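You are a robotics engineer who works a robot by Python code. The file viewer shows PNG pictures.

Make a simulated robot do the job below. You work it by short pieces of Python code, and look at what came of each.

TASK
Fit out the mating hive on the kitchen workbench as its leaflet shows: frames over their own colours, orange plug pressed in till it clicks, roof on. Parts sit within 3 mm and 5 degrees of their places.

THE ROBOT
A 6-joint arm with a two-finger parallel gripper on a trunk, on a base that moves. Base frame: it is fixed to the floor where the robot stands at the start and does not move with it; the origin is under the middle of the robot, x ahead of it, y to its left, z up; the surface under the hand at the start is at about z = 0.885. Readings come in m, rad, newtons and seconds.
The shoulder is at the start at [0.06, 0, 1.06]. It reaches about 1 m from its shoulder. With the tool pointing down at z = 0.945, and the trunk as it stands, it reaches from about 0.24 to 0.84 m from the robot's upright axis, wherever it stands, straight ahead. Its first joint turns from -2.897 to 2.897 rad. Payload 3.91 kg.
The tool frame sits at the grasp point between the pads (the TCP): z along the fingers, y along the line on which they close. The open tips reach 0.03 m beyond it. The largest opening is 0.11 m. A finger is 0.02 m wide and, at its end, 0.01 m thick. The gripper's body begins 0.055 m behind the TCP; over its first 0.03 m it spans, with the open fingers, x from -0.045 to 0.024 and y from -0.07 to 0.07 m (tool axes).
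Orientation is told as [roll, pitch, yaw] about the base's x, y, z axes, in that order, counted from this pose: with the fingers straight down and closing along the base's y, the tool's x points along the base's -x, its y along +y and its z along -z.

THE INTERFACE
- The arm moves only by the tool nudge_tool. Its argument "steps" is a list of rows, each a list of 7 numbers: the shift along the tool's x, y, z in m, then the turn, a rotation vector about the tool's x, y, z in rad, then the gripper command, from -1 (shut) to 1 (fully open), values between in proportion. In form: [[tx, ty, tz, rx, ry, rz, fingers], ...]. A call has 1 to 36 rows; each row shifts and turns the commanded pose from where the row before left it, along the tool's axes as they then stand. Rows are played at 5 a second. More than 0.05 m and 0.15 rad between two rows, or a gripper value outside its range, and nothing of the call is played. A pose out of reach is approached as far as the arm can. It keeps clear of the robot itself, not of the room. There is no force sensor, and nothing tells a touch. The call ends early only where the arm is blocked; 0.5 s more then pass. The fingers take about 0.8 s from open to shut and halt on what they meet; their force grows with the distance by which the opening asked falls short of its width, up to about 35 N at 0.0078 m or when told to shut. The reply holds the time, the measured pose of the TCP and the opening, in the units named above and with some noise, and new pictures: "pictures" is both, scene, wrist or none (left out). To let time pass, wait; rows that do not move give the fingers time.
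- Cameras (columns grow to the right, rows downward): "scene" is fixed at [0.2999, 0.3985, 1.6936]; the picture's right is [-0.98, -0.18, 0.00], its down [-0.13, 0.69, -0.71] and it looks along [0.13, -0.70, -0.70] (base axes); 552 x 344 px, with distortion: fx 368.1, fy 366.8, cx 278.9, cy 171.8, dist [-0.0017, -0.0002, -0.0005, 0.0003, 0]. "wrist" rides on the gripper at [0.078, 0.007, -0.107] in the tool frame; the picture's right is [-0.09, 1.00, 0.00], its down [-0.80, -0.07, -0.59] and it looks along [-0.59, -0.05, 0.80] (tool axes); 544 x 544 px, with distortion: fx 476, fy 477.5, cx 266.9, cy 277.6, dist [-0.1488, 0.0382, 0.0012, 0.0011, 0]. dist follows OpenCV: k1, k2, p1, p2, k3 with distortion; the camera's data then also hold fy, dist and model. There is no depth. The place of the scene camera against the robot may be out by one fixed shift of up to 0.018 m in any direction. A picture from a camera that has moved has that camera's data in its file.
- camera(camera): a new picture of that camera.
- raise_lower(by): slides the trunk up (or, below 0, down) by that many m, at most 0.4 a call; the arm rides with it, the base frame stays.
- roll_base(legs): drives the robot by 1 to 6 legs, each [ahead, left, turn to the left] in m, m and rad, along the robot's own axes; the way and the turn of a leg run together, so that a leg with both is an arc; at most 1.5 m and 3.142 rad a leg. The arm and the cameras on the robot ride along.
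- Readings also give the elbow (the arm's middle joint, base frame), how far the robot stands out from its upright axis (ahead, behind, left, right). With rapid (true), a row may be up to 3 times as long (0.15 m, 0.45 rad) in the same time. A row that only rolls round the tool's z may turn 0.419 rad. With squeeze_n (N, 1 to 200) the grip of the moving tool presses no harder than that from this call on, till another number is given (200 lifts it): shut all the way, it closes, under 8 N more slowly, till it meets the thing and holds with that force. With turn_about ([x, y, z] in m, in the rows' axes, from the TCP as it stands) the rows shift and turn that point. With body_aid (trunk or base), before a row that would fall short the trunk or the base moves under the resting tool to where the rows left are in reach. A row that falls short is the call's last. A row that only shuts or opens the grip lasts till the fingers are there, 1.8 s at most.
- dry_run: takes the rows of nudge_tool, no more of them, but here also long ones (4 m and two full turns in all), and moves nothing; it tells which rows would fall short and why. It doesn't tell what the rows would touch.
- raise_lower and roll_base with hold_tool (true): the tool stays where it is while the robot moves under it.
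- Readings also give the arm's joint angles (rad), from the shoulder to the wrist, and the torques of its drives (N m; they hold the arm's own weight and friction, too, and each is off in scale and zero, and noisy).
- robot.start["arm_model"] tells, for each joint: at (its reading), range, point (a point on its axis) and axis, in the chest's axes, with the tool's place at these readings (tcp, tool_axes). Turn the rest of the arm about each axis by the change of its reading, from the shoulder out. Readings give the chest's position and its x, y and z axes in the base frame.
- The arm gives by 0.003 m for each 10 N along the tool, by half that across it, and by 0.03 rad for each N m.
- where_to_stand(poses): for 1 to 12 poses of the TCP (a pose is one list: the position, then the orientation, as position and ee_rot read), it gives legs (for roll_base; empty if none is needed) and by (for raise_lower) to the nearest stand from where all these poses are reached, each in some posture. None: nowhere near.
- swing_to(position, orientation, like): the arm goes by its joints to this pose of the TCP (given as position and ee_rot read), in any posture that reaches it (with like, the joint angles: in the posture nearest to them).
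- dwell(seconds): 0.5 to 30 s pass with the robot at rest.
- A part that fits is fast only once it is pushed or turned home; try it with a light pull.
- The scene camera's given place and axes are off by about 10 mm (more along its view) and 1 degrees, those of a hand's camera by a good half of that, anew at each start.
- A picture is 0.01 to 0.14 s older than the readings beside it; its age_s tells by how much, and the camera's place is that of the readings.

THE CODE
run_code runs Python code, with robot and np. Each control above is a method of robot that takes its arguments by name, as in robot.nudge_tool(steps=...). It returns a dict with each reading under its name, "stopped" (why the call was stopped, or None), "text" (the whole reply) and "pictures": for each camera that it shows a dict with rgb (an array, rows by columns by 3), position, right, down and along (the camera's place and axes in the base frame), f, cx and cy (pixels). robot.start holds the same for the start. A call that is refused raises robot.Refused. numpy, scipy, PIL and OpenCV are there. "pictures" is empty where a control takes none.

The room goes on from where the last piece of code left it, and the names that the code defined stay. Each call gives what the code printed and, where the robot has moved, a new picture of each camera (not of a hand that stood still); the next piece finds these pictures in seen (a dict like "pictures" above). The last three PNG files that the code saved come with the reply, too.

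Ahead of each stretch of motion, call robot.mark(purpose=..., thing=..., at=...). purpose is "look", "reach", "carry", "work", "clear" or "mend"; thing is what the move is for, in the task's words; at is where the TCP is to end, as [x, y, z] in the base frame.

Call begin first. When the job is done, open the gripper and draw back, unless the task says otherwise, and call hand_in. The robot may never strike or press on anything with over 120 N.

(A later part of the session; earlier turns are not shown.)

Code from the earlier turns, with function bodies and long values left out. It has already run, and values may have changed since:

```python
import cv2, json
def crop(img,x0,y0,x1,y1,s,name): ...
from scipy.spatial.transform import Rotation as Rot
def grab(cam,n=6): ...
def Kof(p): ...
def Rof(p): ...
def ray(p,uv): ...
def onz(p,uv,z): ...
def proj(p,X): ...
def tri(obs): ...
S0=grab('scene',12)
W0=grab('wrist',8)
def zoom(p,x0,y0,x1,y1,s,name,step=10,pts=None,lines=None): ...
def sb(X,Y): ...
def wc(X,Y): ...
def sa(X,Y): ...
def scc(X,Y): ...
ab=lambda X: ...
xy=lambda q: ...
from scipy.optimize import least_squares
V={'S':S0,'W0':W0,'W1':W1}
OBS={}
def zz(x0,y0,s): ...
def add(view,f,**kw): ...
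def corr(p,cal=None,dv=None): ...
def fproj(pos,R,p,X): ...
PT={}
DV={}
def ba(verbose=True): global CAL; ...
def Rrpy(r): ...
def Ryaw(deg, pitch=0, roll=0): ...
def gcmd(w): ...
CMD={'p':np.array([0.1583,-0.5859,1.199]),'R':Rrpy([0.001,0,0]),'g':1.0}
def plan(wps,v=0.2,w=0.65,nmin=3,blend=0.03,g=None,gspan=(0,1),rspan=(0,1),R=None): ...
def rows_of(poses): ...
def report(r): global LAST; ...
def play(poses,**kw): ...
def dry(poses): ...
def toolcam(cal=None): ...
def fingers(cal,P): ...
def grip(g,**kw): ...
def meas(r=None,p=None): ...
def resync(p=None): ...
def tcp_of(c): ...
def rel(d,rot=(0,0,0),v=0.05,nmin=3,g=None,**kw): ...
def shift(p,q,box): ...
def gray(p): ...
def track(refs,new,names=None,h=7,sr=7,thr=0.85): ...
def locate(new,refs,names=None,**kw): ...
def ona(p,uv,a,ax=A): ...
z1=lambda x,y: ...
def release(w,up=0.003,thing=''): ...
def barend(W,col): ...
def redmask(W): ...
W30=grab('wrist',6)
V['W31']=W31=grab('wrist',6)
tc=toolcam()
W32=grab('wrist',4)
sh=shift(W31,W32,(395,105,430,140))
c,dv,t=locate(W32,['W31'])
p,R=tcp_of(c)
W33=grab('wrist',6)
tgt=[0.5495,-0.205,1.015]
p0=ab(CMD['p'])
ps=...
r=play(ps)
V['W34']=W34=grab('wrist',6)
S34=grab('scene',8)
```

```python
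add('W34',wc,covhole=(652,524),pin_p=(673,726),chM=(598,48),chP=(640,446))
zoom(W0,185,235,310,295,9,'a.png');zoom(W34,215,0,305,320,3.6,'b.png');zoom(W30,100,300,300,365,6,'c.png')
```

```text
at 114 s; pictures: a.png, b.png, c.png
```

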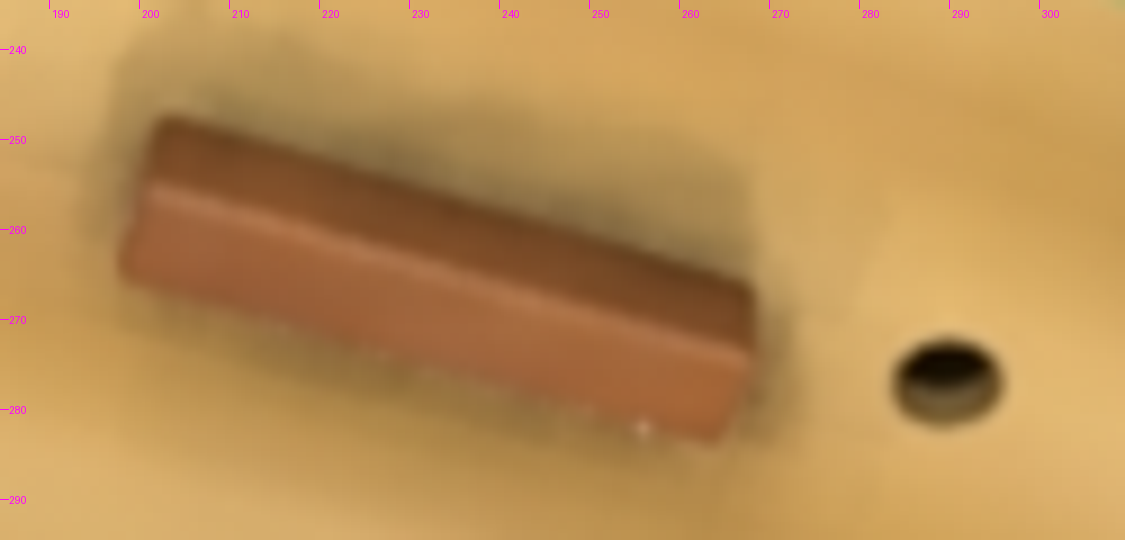

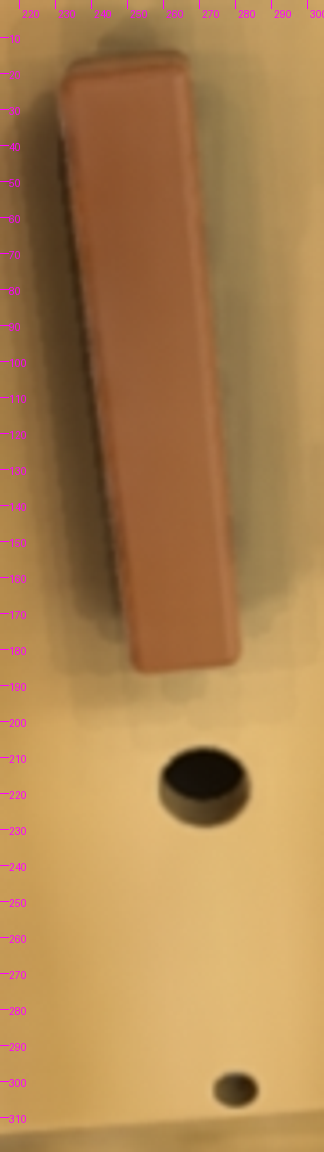

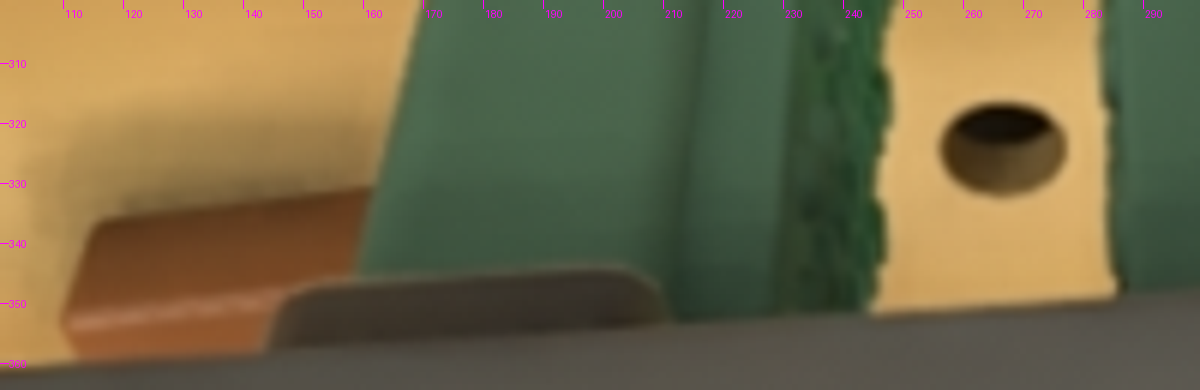

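```python
z9c=zz(185,235,9);z36=zz(215,0,3.6)
add('W0',z9c,chM=(132,230),chP=(738,401),covhole=(948,383))
add('W34',z36,chM=(124,73),chP=(187,669),covhole=(205,787),pin_p=(236,1090))
add('W30',zz(100,300,6),covhole=(1003,149))
ba(False)
for k in('chM','chP','covhole','pin_p','pin_m','cov1','cov2','cov3','pinP','pinM','hNP','hFP','hNM','hFM','plug'): print(k,ab(PT[k]))
c=corr(W34,dv=DV['W34']);p,R=tcp_of(c);print('tcp',ab(p),ab(R[:,2]),ab(R[:,0]))
zc=np.mean([PT[k][2] for k in('covhole','pin_p','pin_m')])
print('edges',ab(onz(c,[wc(209,5),wc(337,510),wc(987,5),wc(963,515),wc(430,764),wc(860,729)],zc)))
print('holes',ab(onz(c,[z36(159,789),z36(251,785),z36(213,1091),z36(259,1089)],zc)))
print('handle',ab(onz(c,[z36(60,100),z36(190,90),z36(131,650),z36(242,645)],PT['chP'][2])))
```

```text
CAL [-0.0004 -0.0014  0.0089  0.0009  0.0019  0.0048  0.0012  0.0185 -0.0002  0.0044 -0.007   0.0057] 
sd  [0.0013 0.0009 0.0008 0.0002 0.0006 0.0007 0.0026 0.0025 0.0022 0.0026 0.0028 0.0022]
S rms 0.30 dv [-0.  0. -0. -0. -0.  0.] [('ex_top_p', [0.3, -1.6])]
W0 rms 0.30 dv [-0.0004 -0.0001  0.0001  0.0008 -0.0001 -0.0002] [('cov3', [-1.0, 0.6]), ('dvhole', [1.1, 0.4])]
W1 rms 0.40 dv [ 0.0009 -0.0002  0.0014  0.0001  0.0005  0.0005] [('rail_m', [2.3, -0.9])]
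W2 rms 0.29 dv [-0.0008 -0.0002 -0.0006 -0.0008 -0.0004 -0.0007] []
W3 rms 0.26 dv [-0.0004  0.     -0.0004 -0.0001 -0.0005 -0.0001] []
W4 rms 0.22 dv [-0.0027  0.0002  0.0014  0.0004  0.0001  0.    ] []
W5 rms 0.20 dv [-0.0002  0.0006  0.0003 -0.0003  0.0001  0.0002] []
W7 rms 0.19 dv [ 0.      0.0001 -0.0003 -0.0006  0.0004 -0.    ] []
W8 rms 0.16 dv [ 0.0001  0.0009 -0.0007 -0.001  -0.0004  0.0012] []
W9 rms 0.24 dv [ 0.0001  0.0007 -0.0006 -0.0004 -0.0001  0.0006] []
W10 rms 0.34 dv [ 0.     -0.      0.0006 -0.0001  0.0003  0.0002] []
W11 rms 0.15 dv [ 0.0008 -0.0004 -0.0001  0.0005  0.0001 -0.0001] []
W14 rms 0.07 dv [ 0.0004 -0.0005  0.0002  0.0008  0.0002 -0.0004] []
W16 rms 0.26 dv [ 0.0003 -0.0009 -0.0003 -0.0001  0.0002  0.0002] []
W29 rms 0.27 dv [ 0.0001  0.0001 -0.0003 -0.0003 -0.0001  0.0005] [('cov3', [0.1, -1.0])]
W30 rms 0.12 dv [ 0.0006 -0.0003  0.0001  0.0005  0.0006 -0.0008] []
W31 rms 0.20 dv [-0.0007 -0.0001 -0.0009  0.0006 -0.0002 -0.0005] []
W33 rms 0.12 dv [-0.0001 -0.0008 -0.0001  0.0008 -0.0006 -0.0002] []
W34 rms 0.05 dv [-0.0001  0.0005  0.0003 -0.0006  0.     -0.0002] []
chM [ 0.5503 -0.2543  0.9266]
chP [ 0.5498 -0.1853  0.9261]
covhole [ 0.5494 -0.1601  0.9113]
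pin_p [ 0.549  -0.1055  0.9112]
pin_m [ 0.5503 -0.3041  0.9118]
cov1 [ 0.6147 -0.0987  0.9098]
cov2 [ 0.6153 -0.3092  0.9116]
cov3 [ 0.4854 -0.3104  0.9108]
pinP [0.4547 0.2943 1.0327]
pinM [0.4524 0.0948 1.033 ]
hNP [0.3894 0.3    1.0331]
hFP [0.5191 0.2989 1.0328]
hNM [0.3873 0.0901 1.0326]
hFM [0.5171 0.0887 1.033 ]
plug [ 0.4654 -0.3421  0.9262]
tcp [ 0.549  -0.2038  1.0147] [ 0.0002 -0.0003 -1.    ] [ 0.0093 -1.      0.0003]
edges [[ 0.6151 -0.2673  0.9114]
 [ 0.6147 -0.17    0.9114]
 [ 0.4858 -0.2549  0.9114]
 [ 0.4844 -0.157   0.9114]
 [ 0.6088 -0.0993  0.9114]
 [ 0.5048 -0.1008  0.9114]]
holes [[ 0.5558 -0.1604  0.9114]
 [ 0.5431 -0.1599  0.9114]
 [ 0.5527 -0.1058  0.9114]
 [ 0.5454 -0.1055  0.9114]]
handle [[ 0.5573 -0.2522  0.9261]
 [ 0.5436 -0.2519  0.9261]
 [ 0.5564 -0.1885  0.9261]
 [ 0.5428 -0.1879  0.9261]]
at 114 s; pictures: none, as the robot has not moved
```

```python
ps=rel([0.0008,-0.0014,0.9445-ab(CMD['p'])[2]],v=0.09,g=gcmd(0.03),rot=(0,0,-0.002))
robot.mark(purpose='reach',thing='inner cover (leaflet step 6)',at=ps[-1][0].tolist())
ps.append((ps[-1][0],ps[-1][1],-1.0))
r=play(ps)
V['W35']=W35=grab('wrist',6);S35=grab('scene',8)
zoom(W35,0,0,544,380,2.4,'a.png',20,pts=[proj(corr(W35),PT[k]) for k in('covhole','chM','chP','blockhole')])
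print(ab(tcp_of(corr(W35))[0]))
```

```text
t 116.3 stopped None tcp(ab) [ 0.5488 -0.2052  0.9441] err mm [-1.5188  1.1833 -0.4   ] rot err [-0.001  -0.002   0.0048] w 0.0132
  q [0.372, 0.651, 0.0, 1.67, 0.0, 0.817, -1.503] tau [0.47, -19.12, 1.11, -5.99, -0.86, -0.11, -0.13] trunk [-0.475, 0.065]
[ 0.5495 -0.2049  0.9441]
at 116 s; pictures: scene, wrist, a.png
```

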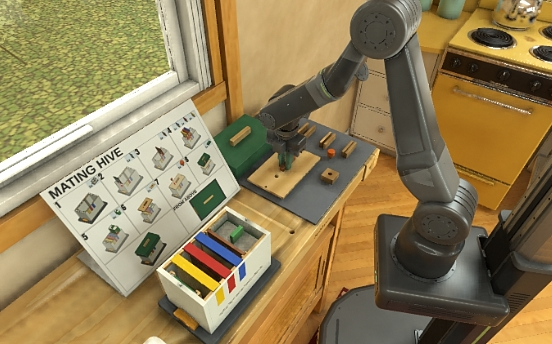

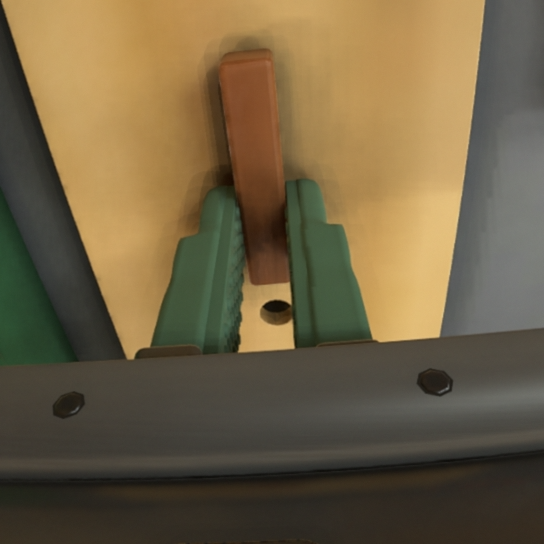

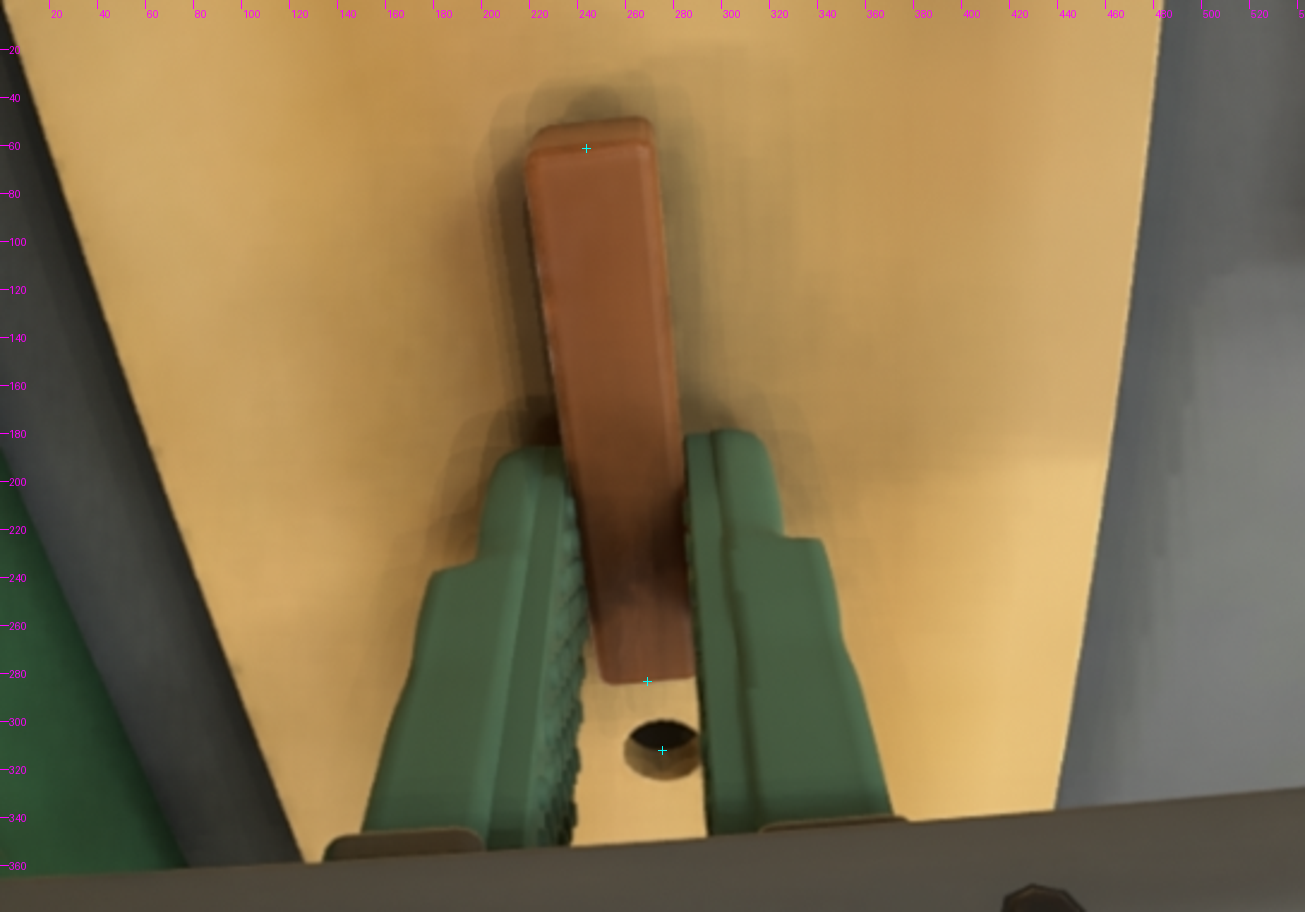

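```python
tc=toolcam()
def coverpose(pts,zc=0.0327):
    L=onz(tc,pts['L'],zc);Rr=onz(tc,pts['R'],zc);h=onz(tc,pts['h'],zc);m=onz(tc,pts['m'],zc-0.0149)
    print('L',L[:,:2].tolist().__repr__() if 0 else np.round(L[:,:2],4).tolist(),'R',np.round(Rr[:,:2],4).tolist(),'hole',h,'handle end',m)
coverpose(dict(L=[wc(8,10),wc(303,858)],R=[wc(1162,10),wc(1055,805)],h=wc(663,750),m=wc(589,147)))
hc=(ab(PT['pinP'])+ab(PT['pinM']))/2;d=ab(PT['pinP']-PT['pinM']);print(hc,np.degrees(-np.arctan2(d[0],d[1])))
tgt=[hc[0],hc[1],1.092]
robot.mark(purpose='carry',thing='inner cover (leaflet step 6)',at=xy(tgt).tolist())
p0=ab(CMD['p'])
ps=plan([[p0[0],p0[1],1.05],[0.49,-0.09,1.12],[tgt[0],tgt[1],1.12],tgt],v=0.17,R=Ryaw(90-0.6),rspan=(0.2,0.8),blend=0.05)
dry(ps)
r=play(ps)
V['W36']=W36=grab('wrist',6);S36=grab('scene',12)
zoom(W36,0,0,544,380,2.4,'a.png',20);zoom(S36,140,180,300,344,7,'b.png')
```

```text
L [[0.0706, -0.0641], [-0.0631, -0.0647]] R [[0.0569, 0.0647], [-0.0638, 0.0647]] hole [-0.0446 -0.0002  0.0327] handle end [0.0494 0.0001 0.0178]
[0.4536 0.1945 1.0329] -0.6659340102971777
20 every row is in reach
t 121.5 stopped None tcp(ab) [0.4551 0.1957 1.0939] err mm [1.5637 1.1966 1.9   ] rot err [-0.004  -0.002   0.0012] w 0.0132
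  q [-0.478, 0.548, 0.0, 1.325, -0.003, 1.271, -0.634] tau [0.76, -19.56, 1.17, -9.28, -1.29, -0.02, -0.1] trunk [-0.475, 0.065]
at 122 s; pictures: scene, wrist, a.png, b.png
```

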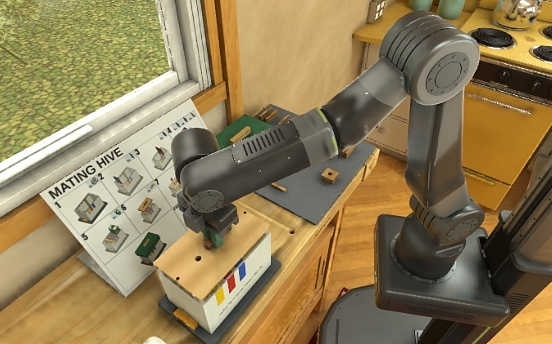

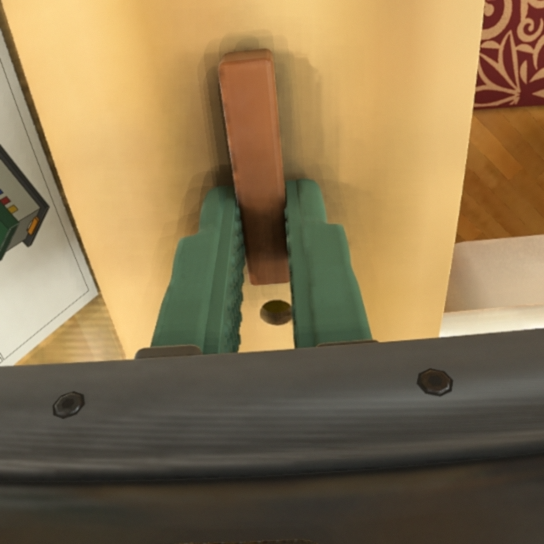

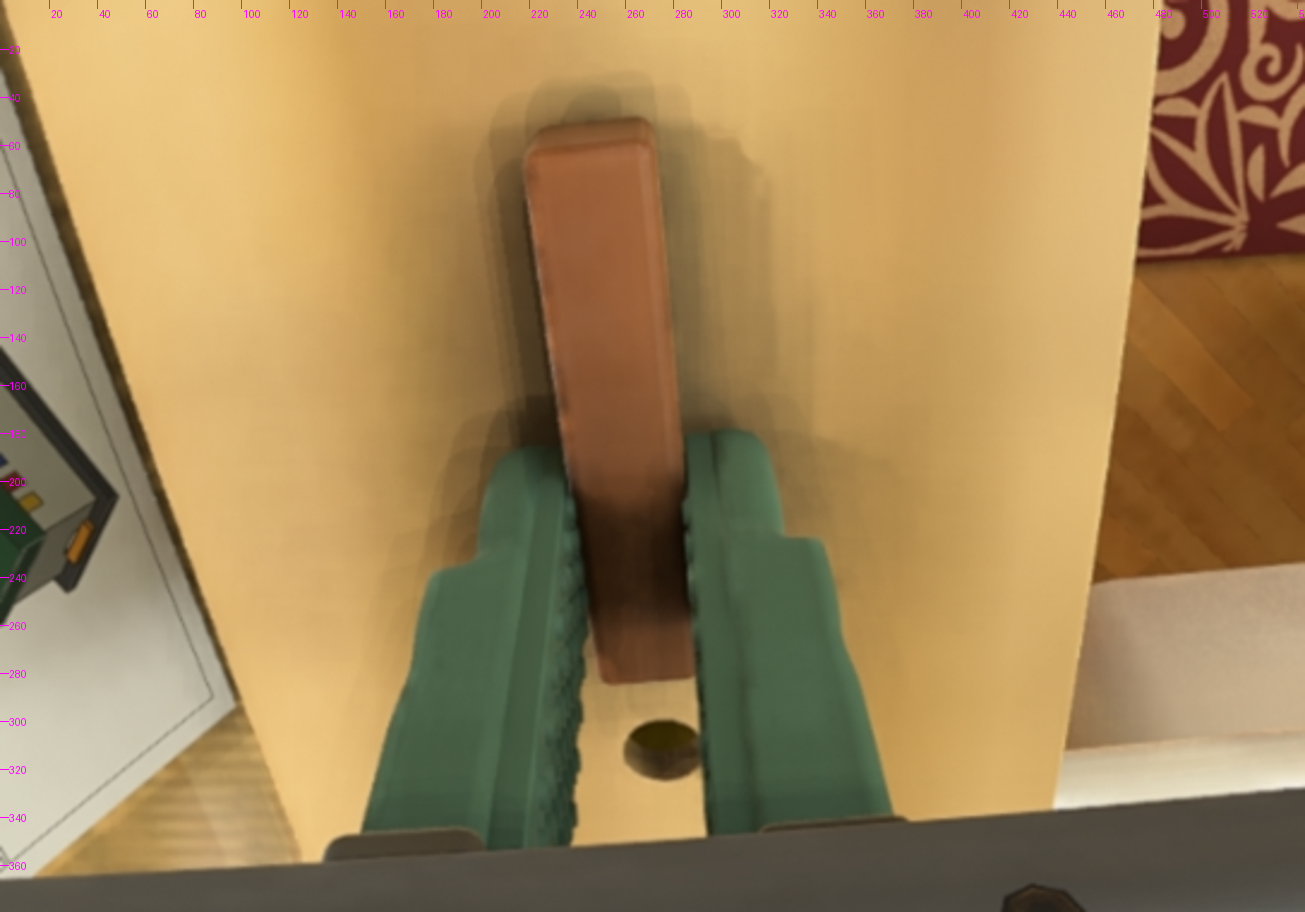

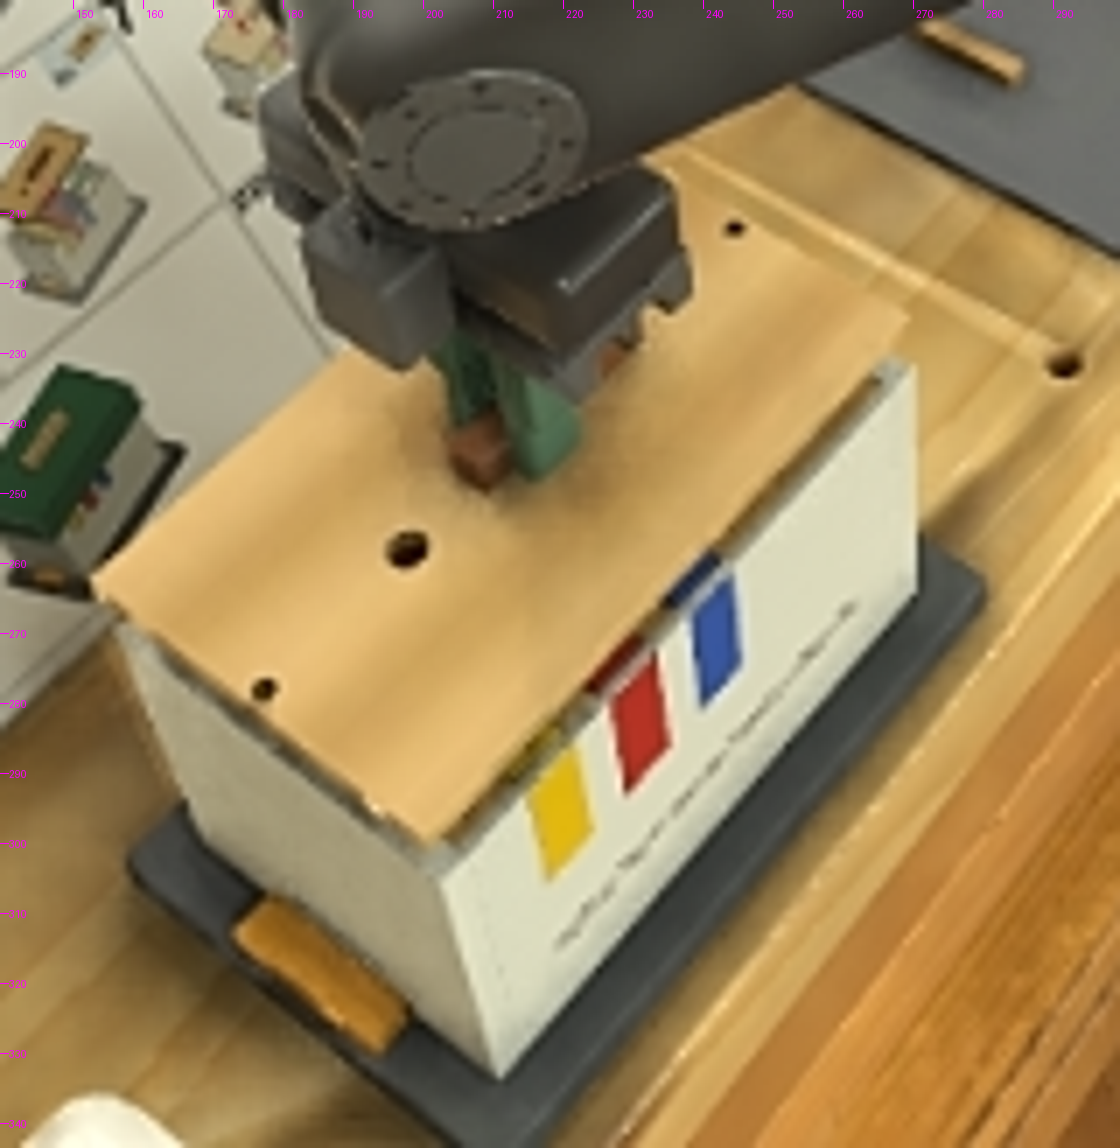

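```python
def blob(p,uv,r=4):
    x,y=int(round(uv[0])),int(round(uv[1]));g=p['rgb'][y-r:y+r+1,x-r:x+r+1].astype(float).sum(2)
    bg=np.median(np.r_[g[0],g[-1],g[:,0],g[:,-1]]);w=np.clip(bg-g-0.12*bg,0,None);yy,xx=np.mgrid[-r:r+1,-r:r+1]
    return np.array([x+(w*xx).sum()/w.sum(),y+(w*yy).sum()/w.sum()])
s7b=zz(140,180,7)
add('W36',wc,lfA=(118,496),lfB=(213,697),lfY=(31,501),leafP=(237,707),lfO=(80,543))
add('W31',wc,lfA=(253,552),lfB=(315,706),lfY=(191,557),lfO=(226,587))
add('W33',wc,lfA=(125,778),lfY=(36,803),lfO=(88,831))
add('W11',wc,lfA=(935,565),lfB=(1139,536),lfY=(913,633),lfO=(959,606))
add('W8',wc,lfY=(569,765),lfO=(621,734))
ba(False)
c=corr(W36,dv=DV['W36']);p,R=tcp_of(c);print('tcp by BA',ab(p),ab(R[:,2]),ab(R[:,0]))
print('tcp by picture pose',ab(tcp_of(corr(W36))[0]),'reading',ab(r['position']))
Sc=corr(S0)
hs=[blob(S36,s7b(*q),rr) for q,rr in(((264,689),3),((407,549),5),((735,229),3))]
for z in (p[2]-0.0327,): 
    q=ab(onz(Sc,hs,z));print(z,q,'centre',(q[0]+q[2])/2,np.degrees(-np.arctan2(*(q[0]-q[2])[:2])))
print('pins',ab(PT['pinP']),ab(PT['pinM']))
print('hive corners via scene',ab(onz(Sc,[OBS[k]['S'] for k in('hNP','hFP','hNM','hFM')],1.0329)).mean(0),np.mean([ab(PT[k]) for k in('hNP','hFP','hNM','hFM')],0))
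print('holes by hand',ab(p+R@[-0.0993,-0.0002,0.0327]),ab(p+R@[0.0993,0.0003,0.0327]))
```

```text
CAL [-0.     -0.0008  0.0093  0.0007  0.002   0.0048  0.001   0.0185 -0.0002  0.0044 -0.0072  0.0058] 
sd  [0.0012 0.0009 0.0008 0.0002 0.0006 0.0007 0.0026 0.0025 0.0022 0.0026 0.0028 0.0022]
S rms 0.31 dv [-0.  0. -0. -0. -0.  0.] [('ex_top_p', [0.3, -1.6])]
W0 rms 0.29 dv [-0.0005 -0.0001  0.0001  0.0008 -0.0001 -0.0002] [('cov3', [-1.0, 0.6]), ('dvhole', [1.1, 0.4])]
W1 rms 0.40 dv [ 0.0007 -0.0002  0.0013  0.      0.0005  0.0005] [('rail_m', [2.2, -0.9])]
W2 rms 0.29 dv [-0.0007 -0.0002 -0.0006 -0.0008 -0.0004 -0.0007] []
W3 rms 0.27 dv [-0.0004  0.     -0.0004 -0.0001 -0.0005 -0.0002] []
W4 rms 0.22 dv [-0.0029  0.0002  0.0014  0.0003  0.      0.0001] []
W5 rms 0.20 dv [-0.0003  0.0006  0.0002 -0.0003  0.0001  0.0003] []
W7 rms 0.19 dv [ 0.      0.     -0.0003 -0.0006  0.0004 -0.    ] []
W8 rms 0.17 dv [ 0.      0.0008 -0.0008 -0.0011 -0.0003  0.0013] []
W9 rms 0.24 dv [ 0.0002  0.0007 -0.0006 -0.0004 -0.0001  0.0006] []
W10 rms 0.34 dv [ 0.     -0.      0.0005 -0.0001  0.0003  0.0002] []
W11 rms 0.17 dv [ 0.0009 -0.0005 -0.      0.0004  0.0001 -0.0001] []
W14 rms 0.07 dv [ 0.0004 -0.0005  0.0002  0.0008  0.0002 -0.0004] []
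W16 rms 0.26 dv [ 0.0003 -0.0009 -0.0003 -0.0002  0.0002  0.0002] []
W29 rms 0.27 dv [ 0.0001  0.0001 -0.0003 -0.0004 -0.0001  0.0006] [('cov3', [0.0, -1.0])]
W30 rms 0.12 dv [ 0.0006 -0.0003  0.0001  0.0005  0.0006 -0.0008] []
W31 rms 0.26 dv [-0.0007  0.0002 -0.0008  0.0007 -0.0002 -0.0005] []
W33 rms 0.11 dv [-0.0001 -0.0007 -0.0001  0.0006 -0.0006 -0.0003] []
W34 rms 0.05 dv [-0.0001  0.0005  0.0003 -0.0006  0.     -0.0002] []
W36 rms 0.23 dv [-0.0001 -0.0002  0.      0.0002  0.0001  0.    ] []
tcp by BA [0.4537 0.1951 1.0939] [ 0.003  -0.0047 -1.    ] [-0.0105 -0.9999  0.0047]
tcp by picture pose [0.4536 0.1949 1.0939] reading [0.4551 0.1957 1.0939]
1.0611634998395514 [[0.4541 0.2971 1.0612]
 [0.4535 0.2412 1.0612]
 [0.4527 0.0964 1.0612]] centre [0.4534 0.1967 1.0612] -0.3931902582727447
pins [0.4547 0.2942 1.0328] [0.4524 0.0948 1.0329]
hive corners via scene [0.4531 0.1943 1.0329] [0.4532 0.1944 1.0329]
holes by hand [0.4551 0.2942 1.0607] [0.4525 0.0956 1.0616]
at 122 s; pictures: none, as the robot has not moved
```

```python
p0=ab(CMD['p'])
ps=plan([p0+[-0.0002,-0.001,-0.007],p0+[-0.0002,-0.001,-0.0205]],v=0.025,R=Rot.from_rotvec(xy([0.003,0.002,0])).as_matrix()@CMD['R'],rspan=(0,0.3),blend=0.002)
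robot.mark(purpose='carry',thing='inner cover (leaflet step 6)',at=ps[-1][0].tolist())
r=play(ps)
W37=grab('wrist',6);S37=grab('scene',12)
print(shift(W36,W37,(210,40,285,90)),shift(W36,W37,(258,295,292,330)))
zoom(W37,0,0,544,380,2.4,'a.png',20);zoom(S37,140,180,300,344,7,'b.png')
```

```text
t 123.3 stopped None tcp(ab) [0.4541 0.195  1.073 ] err mm [0.679  1.4526 1.5   ] rot err [-0.002  -0.005  -0.0018] w 0.0132
  q [-0.475, 0.565, 0.0, 1.356, 0.0, 1.216, -0.637] tau [0.29, -18.54, 1.09, -7.68, -1.0, -0.32, -0.14] trunk [-0.475, 0.065]
[0.6096 0.3928] [-0.0198 -0.2049]
at 123 s; pictures: scene, wrist, a.png, b.png
```

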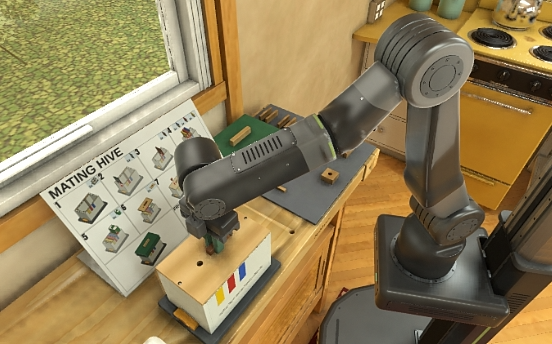

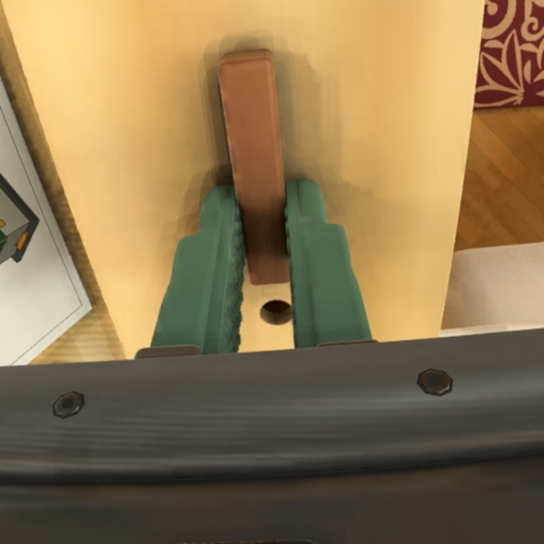

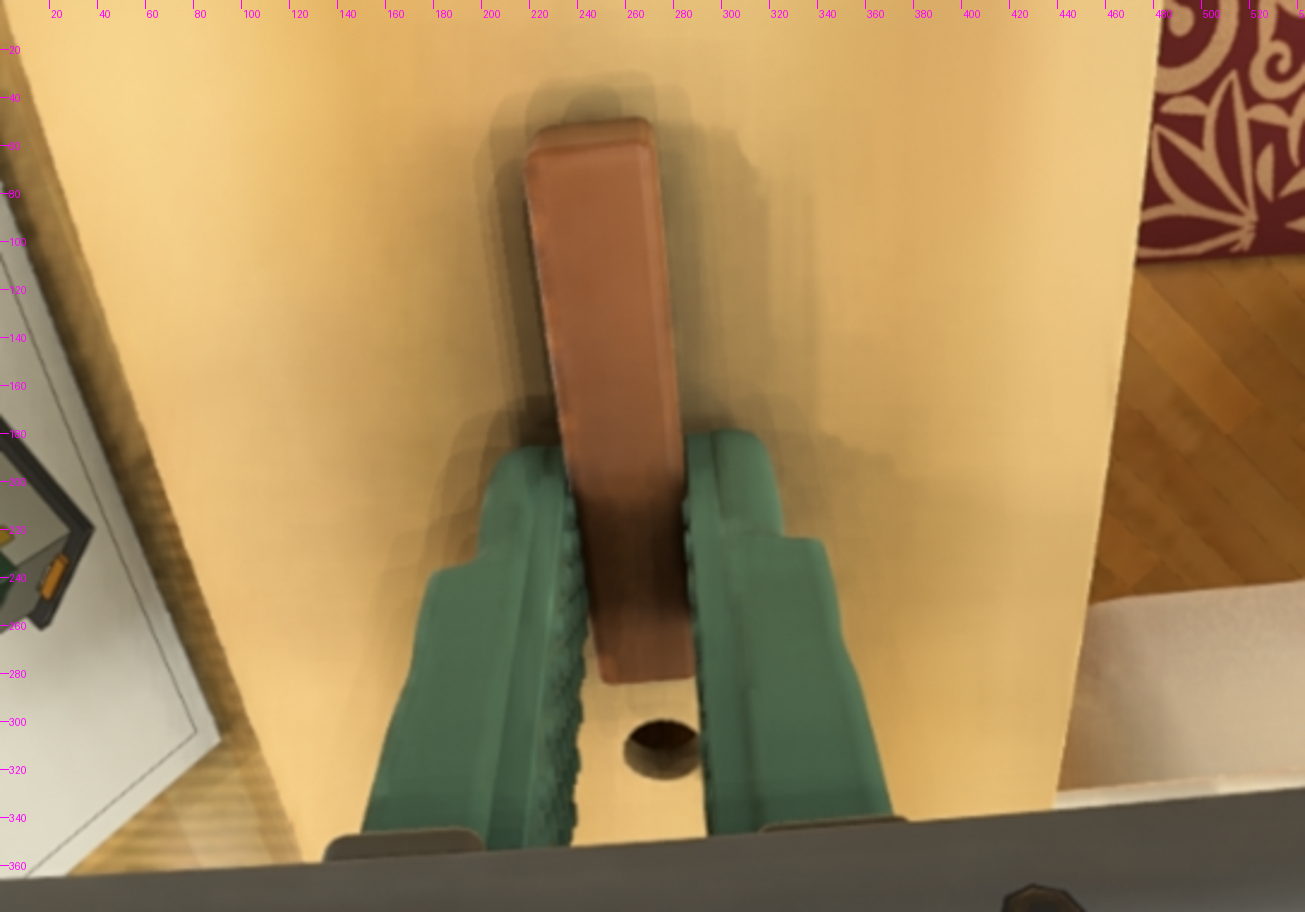

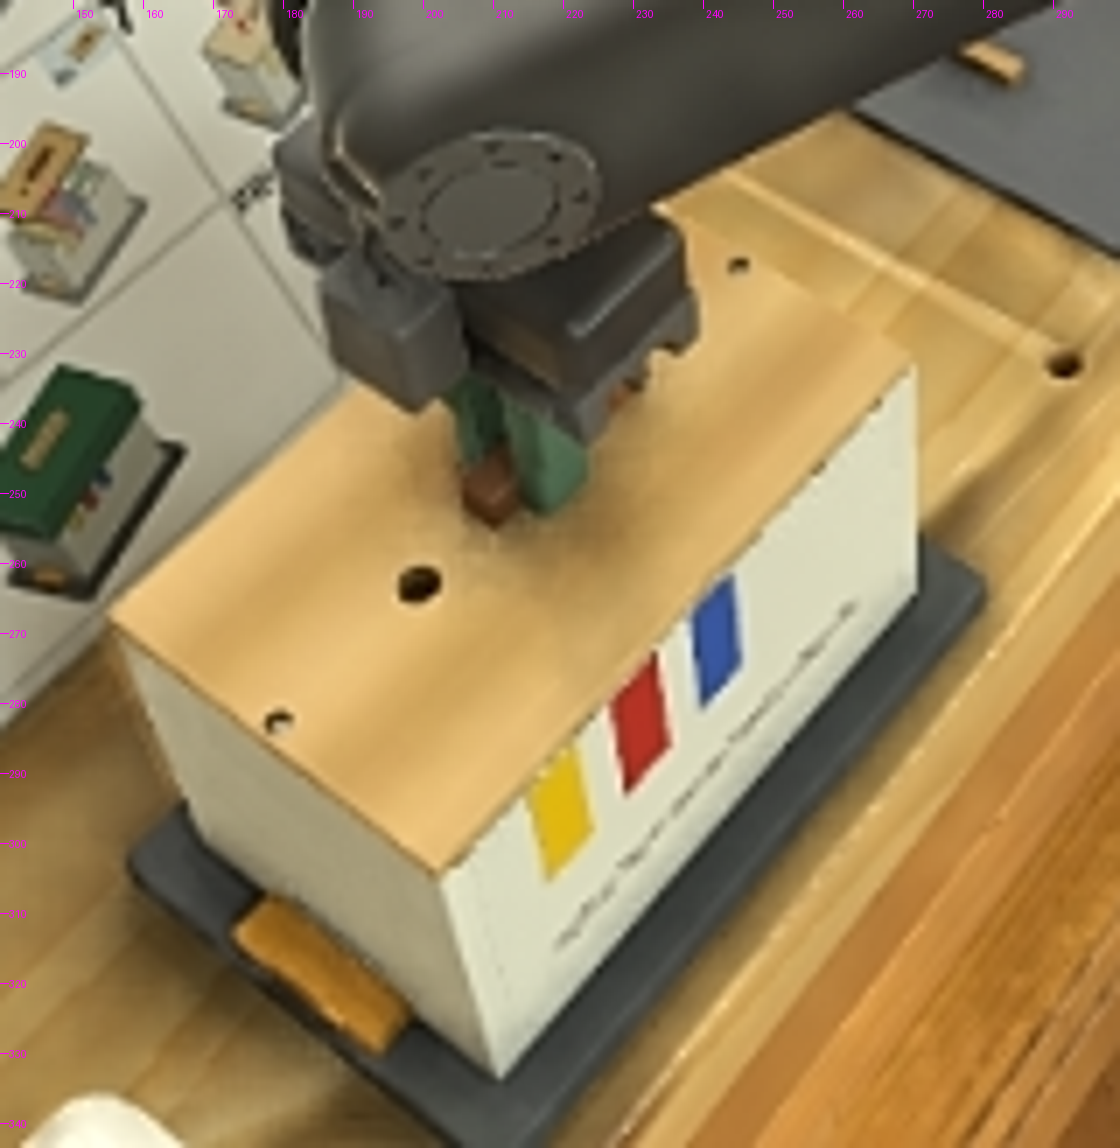

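```python
release(0.034,0,'inner cover (leaflet step 6)')
tgt=[0.4654,-0.3421,1.0]
robot.mark(purpose='reach',thing='orange plug',at=xy(tgt).tolist())
p0=ab(CMD['p'])
ps=plan([[p0[0],p0[1],1.125],[0.46,0.02,1.12],[0.4654,-0.31,1.05],tgt],v=0.21,R=Ryaw(90),rspan=(0.2,0.9),blend=0.035,g=gcmd(0.055),gspan=(0.15,0.6))
dry(ps)
r=play(ps)
V['W38']=W38=grab('wrist',6);S38=grab('scene',12)
zoom(W38,0,0,544,380,2.4,'a.png',20,pts=[proj(corr(W38),PT[k]) for k in('plug','blockhole')]);zoom(S38,140,180,300,344,7,'b.png');zoom(S38,315,135,350,170,24,'c.png',5)
```

```text
t 124.0 stopped None tcp(ab) [0.4547 0.1931 1.0712] err mm [ 1.3661 -0.4363 -0.3   ] rot err [-0.002  -0.004  -0.0018] w 0.0345
  q [-0.475, 0.567, 0.0, 1.36, 0.0, 1.213, -0.637] tau [0.79, -19.83, 1.11, -8.75, -1.14, 0.07, -0.11] trunk [-0.475, 0.065]
18 every row is in reach
t 128.6 stopped None tcp(ab) [ 0.4673 -0.3412  0.9997] err mm [ 1.8936  0.8929 -0.3   ] rot err [0.002  0.     0.0008] w 0.0553
  q [0.71, 0.469, 0.0, 1.765, 0.005, 0.908, -1.836] tau [0.4, -15.29, 1.0, -6.35, -1.05, -0.06, -0.03] trunk [-0.475, 0.065]
at 129 s; pictures: scene, wrist, a.png, b.png, c.png
```

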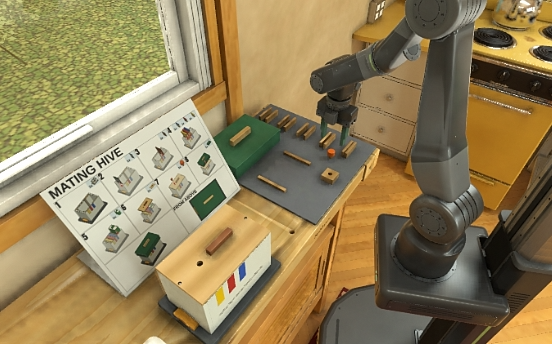

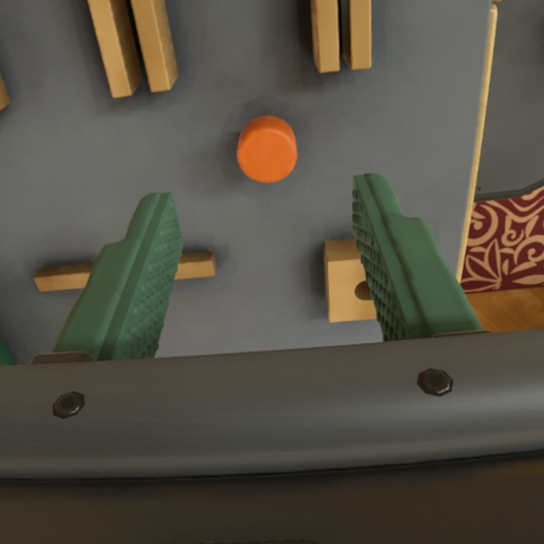

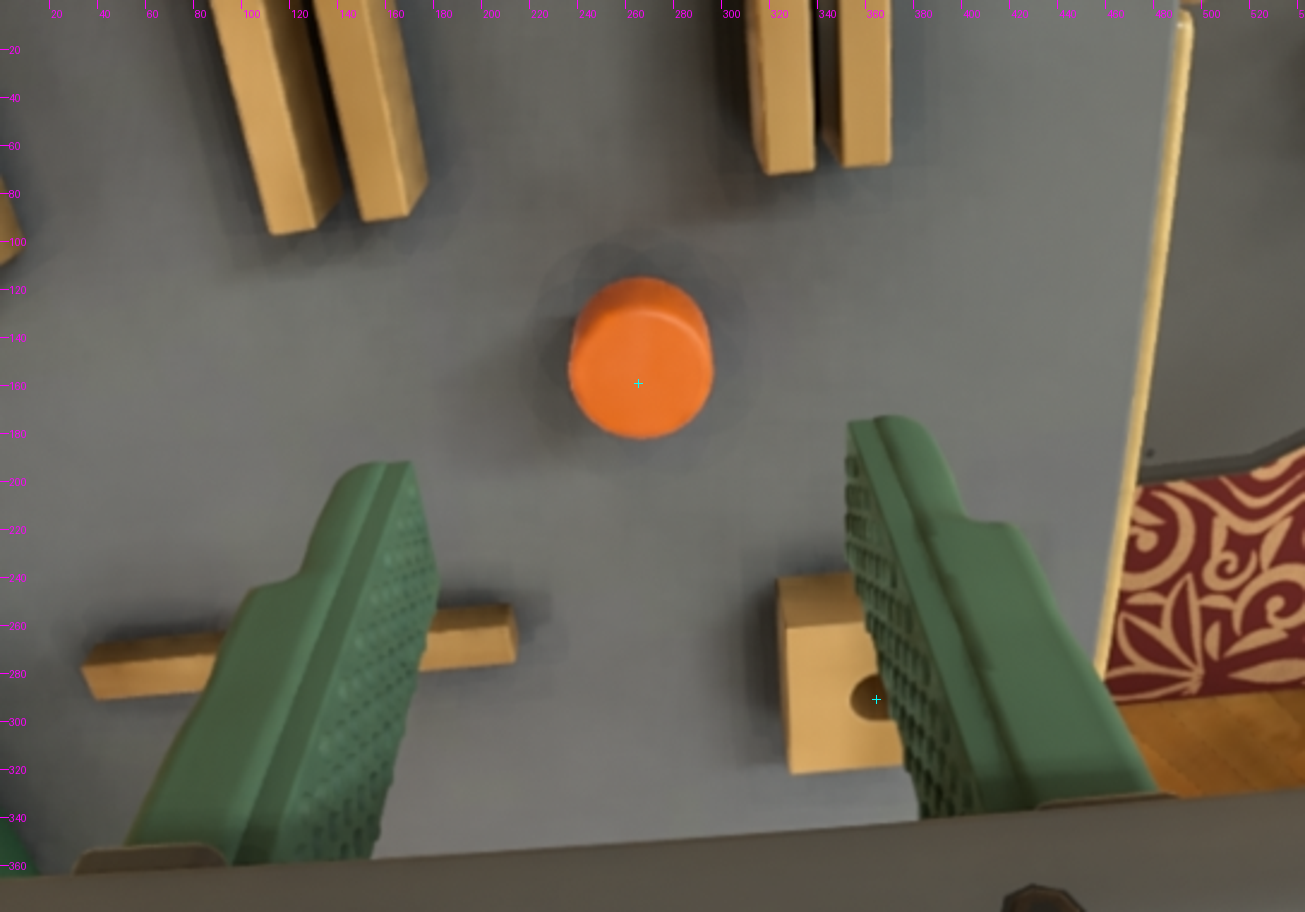

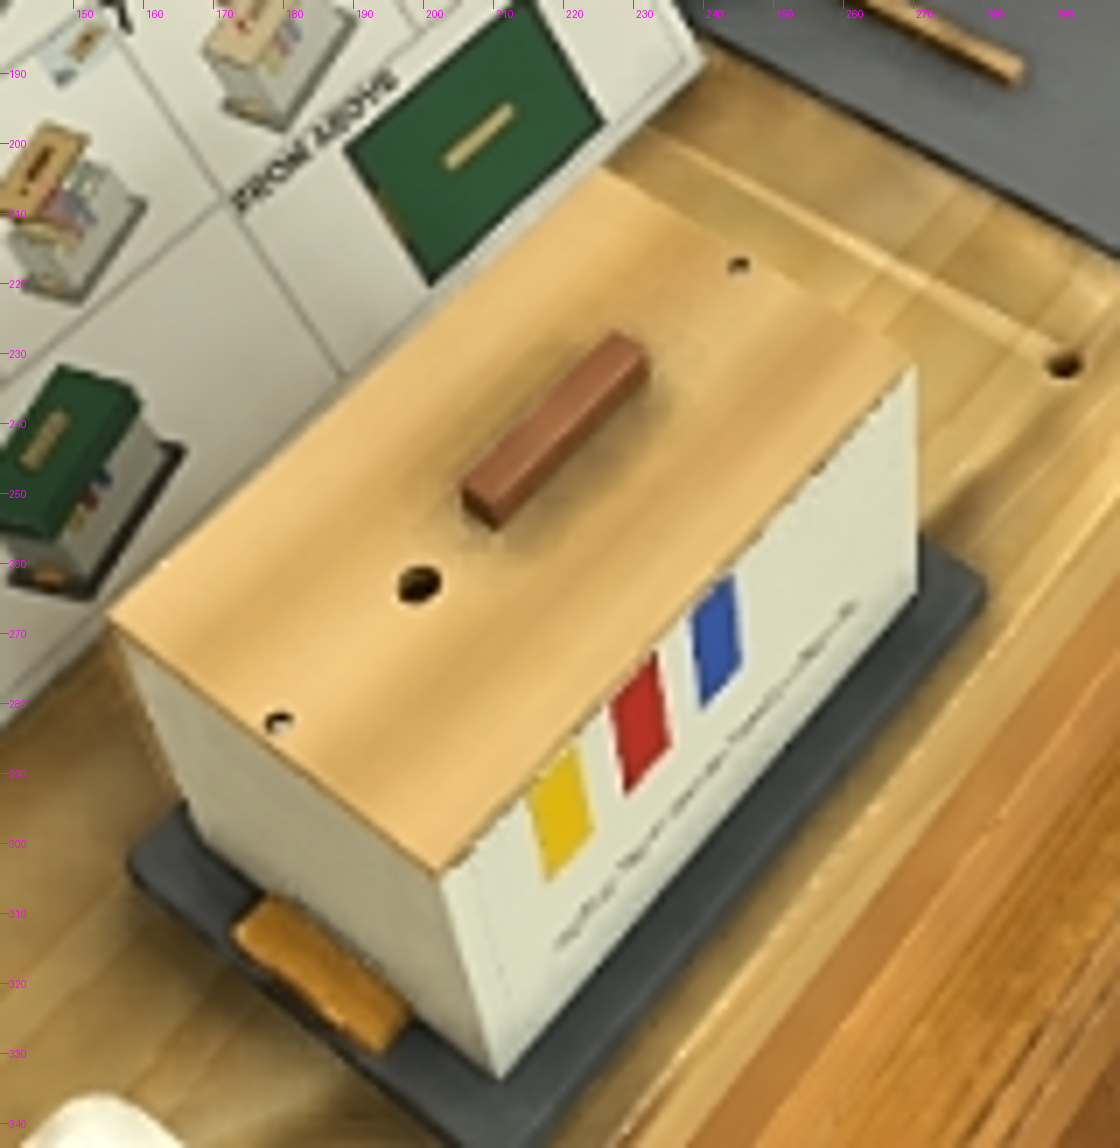

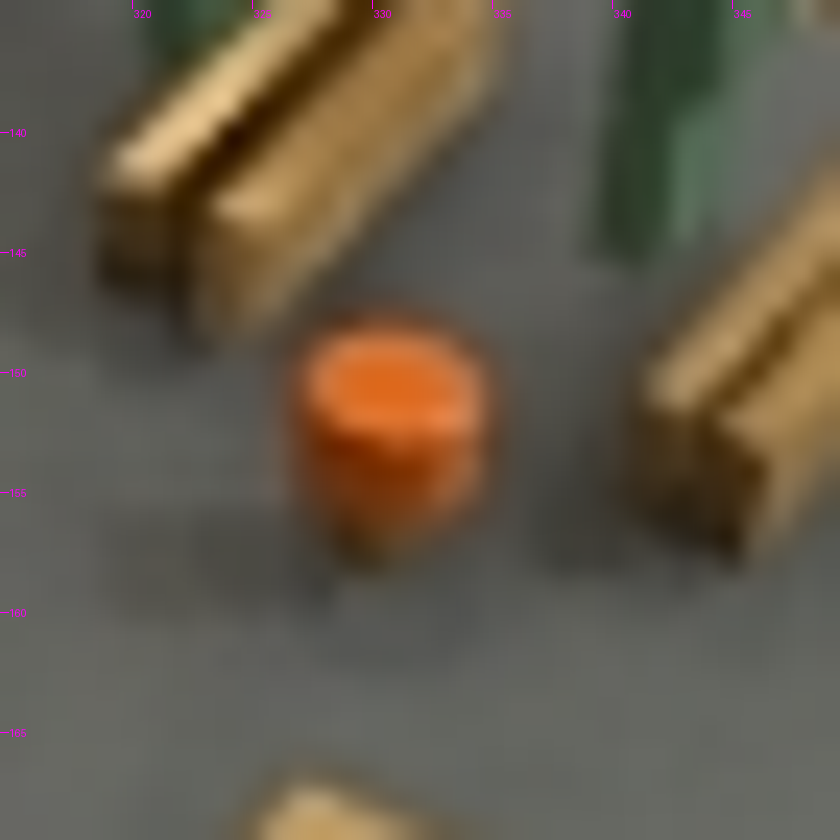

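```python
add('W38',wc,plug=(641,373),rail_p=(891,163),drail=(409,216))
ba(False)
print(ab(PT['plug']))
c=corr(W38,dv=DV['W38']);p,R=tcp_of(c);print('tcp',ab(p),ab(R[:,2]),ab(R[:,0]))
def orange(p):
    im=p['rgb'].astype(float);return (im[...,0]-im[...,1]*1.35-im[...,2]*0.3)
def silhouette(p,box,thr=None):
    x0,y0,x1,y1=box;s=cv2.resize(orange(p)[y0:y1,x0:x1],None,fx=4,fy=4,interpolation=cv2.INTER_CUBIC)
    thr=(np.percentile(s,90)+np.percentile(s,10))/2 if thr is None else thr
    cs,_=cv2.findContours((s>thr).astype(np.uint8),cv2.RETR_EXTERNAL,cv2.CHAIN_APPROX_NONE);cn=max(cs,key=len)[:,0,:]
    return (cn+.5)/4-.5+[x0,y0]
sil=[(corr(V[v],dv=DV[v]),silhouette(V[v],b)[::6]) for v,b in(('W38',(228,105,306,192)),('W0',(105,125,152,174)))]
from scipy.spatial import ConvexHull
def cylres(x,sil):
    th=np.linspace(0,2*np.pi,90,endpoint=False);out=[]
    P=np.vstack([np.c_[x[0]+x[3]*np.cos(th),x[1]+x[3]*np.sin(th),np.full(90,z)] for z in(x[2],x[2]-x[4])])
    for cam,U in sil:
        E=ConvexHull(proj(cam,xy(P))).equations;out.append((U@E[:,:2].T+E[:,2]).max(1))
    return np.concatenate(out)
s=least_squares(cylres,[0.4654,-0.3435,0.927,0.0125,0.015],args=(sil,),x_scale=1e-3,loss='soft_l1');print(s.x,np.abs(s.fun).mean())
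th=np.linspace(0,2*np.pi,40);x=s.x
ring=lambda r_,z:xy(np.c_[x[0]+r_*np.cos(th),x[1]+r_*np.sin(th),np.full(40,z)])
zoom(W38,225,100,310,195,9,'a.png',lines=[proj(c,ring(x[3],x[2])),proj(c,ring(x[3],x[2]-x[4]))])
zoom(S38,315,135,350,170,24,'c.png',5,lines=[proj(corr(S0),q) for q in(ring(x[3],x[2]),ring(x[3],x[2]-x[4]),ring(.0055,0.893))])
```

```text
CAL [ 0.0001 -0.0012  0.0093  0.0006  0.002   0.005   0.0012  0.0187  0.0002  0.0043 -0.007   0.0061] 
sd  [0.0012 0.0009 0.0008 0.0002 0.0006 0.0007 0.0026 0.0025 0.0022 0.0026 0.0028 0.0022]
S rms 0.32 dv [-0.  0. -0. -0. -0.  0.] [('ex_top_p', [0.3, -1.6])]
W0 rms 0.29 dv [-0.0003 -0.0001  0.0001  0.0006 -0.0001 -0.0002] [('cov3', [-1.0, 0.6]), ('dvhole', [1.0, 0.4])]
W1 rms 0.43 dv [ 0.0007 -0.0001  0.0012 -0.0001  0.0007  0.0004] [('rail_m', [2.4, -0.9])]
W2 rms 0.29 dv [-0.0007 -0.0001 -0.0006 -0.0009 -0.0005 -0.0006] []
W3 rms 0.24 dv [-0.0004  0.0001 -0.0004 -0.0001 -0.0005 -0.0001] []
W4 rms 0.22 dv [-0.0027  0.0001  0.0014  0.0004  0.0001  0.    ] []
W5 rms 0.20 dv [-0.0003  0.0006  0.0002 -0.0003  0.0001  0.0003] []
W7 rms 0.19 dv [ 0.      0.     -0.0003 -0.0006  0.0004 -0.    ] []
W8 rms 0.17 dv [-0.      0.0007 -0.0008 -0.0011 -0.0003  0.0013] []
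W9 rms 0.24 dv [ 0.0002  0.0008 -0.0006 -0.0005 -0.0002  0.0007] []
W10 rms 0.36 dv [ 0.0001  0.0001  0.0006 -0.0002  0.0002  0.0004] []
W11 rms 0.17 dv [ 0.001  -0.0007 -0.      0.0004  0.0001 -0.0001] []
W14 rms 0.08 dv [ 0.0004 -0.0004  0.0002  0.0007  0.0001 -0.0003] []
W16 rms 0.26 dv [ 0.0003 -0.0009 -0.0003 -0.0001  0.0003  0.0002] []
W29 rms 0.27 dv [ 0.0001  0.0002 -0.0003 -0.0004 -0.0001  0.0005] [('cov3', [0.0, -1.1])]
W30 rms 0.12 dv [ 0.0007 -0.0003  0.0001  0.0005  0.0007 -0.0009] []
W31 rms 0.25 dv [-0.0007  0.0004 -0.0008  0.0006 -0.0003 -0.0005] []
W33 rms 0.11 dv [-0.0001 -0.0006 -0.0001  0.0005 -0.0007 -0.0002] []
W34 rms 0.06 dv [-0.0002  0.0006  0.0003 -0.0009 -0.0001 -0.0003] []
W36 rms 0.23 dv [-0.0001 -0.      0.      0.0002  0.0001 -0.    ] []
W38 rms 0.20 dv [-0.     -0.0007 -0.      0.0013  0.     -0.0001] []
[ 0.4662 -0.3424  0.9243]
tcp [ 0.467  -0.3416  0.9993] [ 0.0003  0.0035 -1.    ] [ 0.0007 -1.     -0.0035]
[ 0.4662 -0.3426  0.9244  0.0119  0.0134] 0.1923235600160402
at 129 s; pictures: a.png, c.png
```

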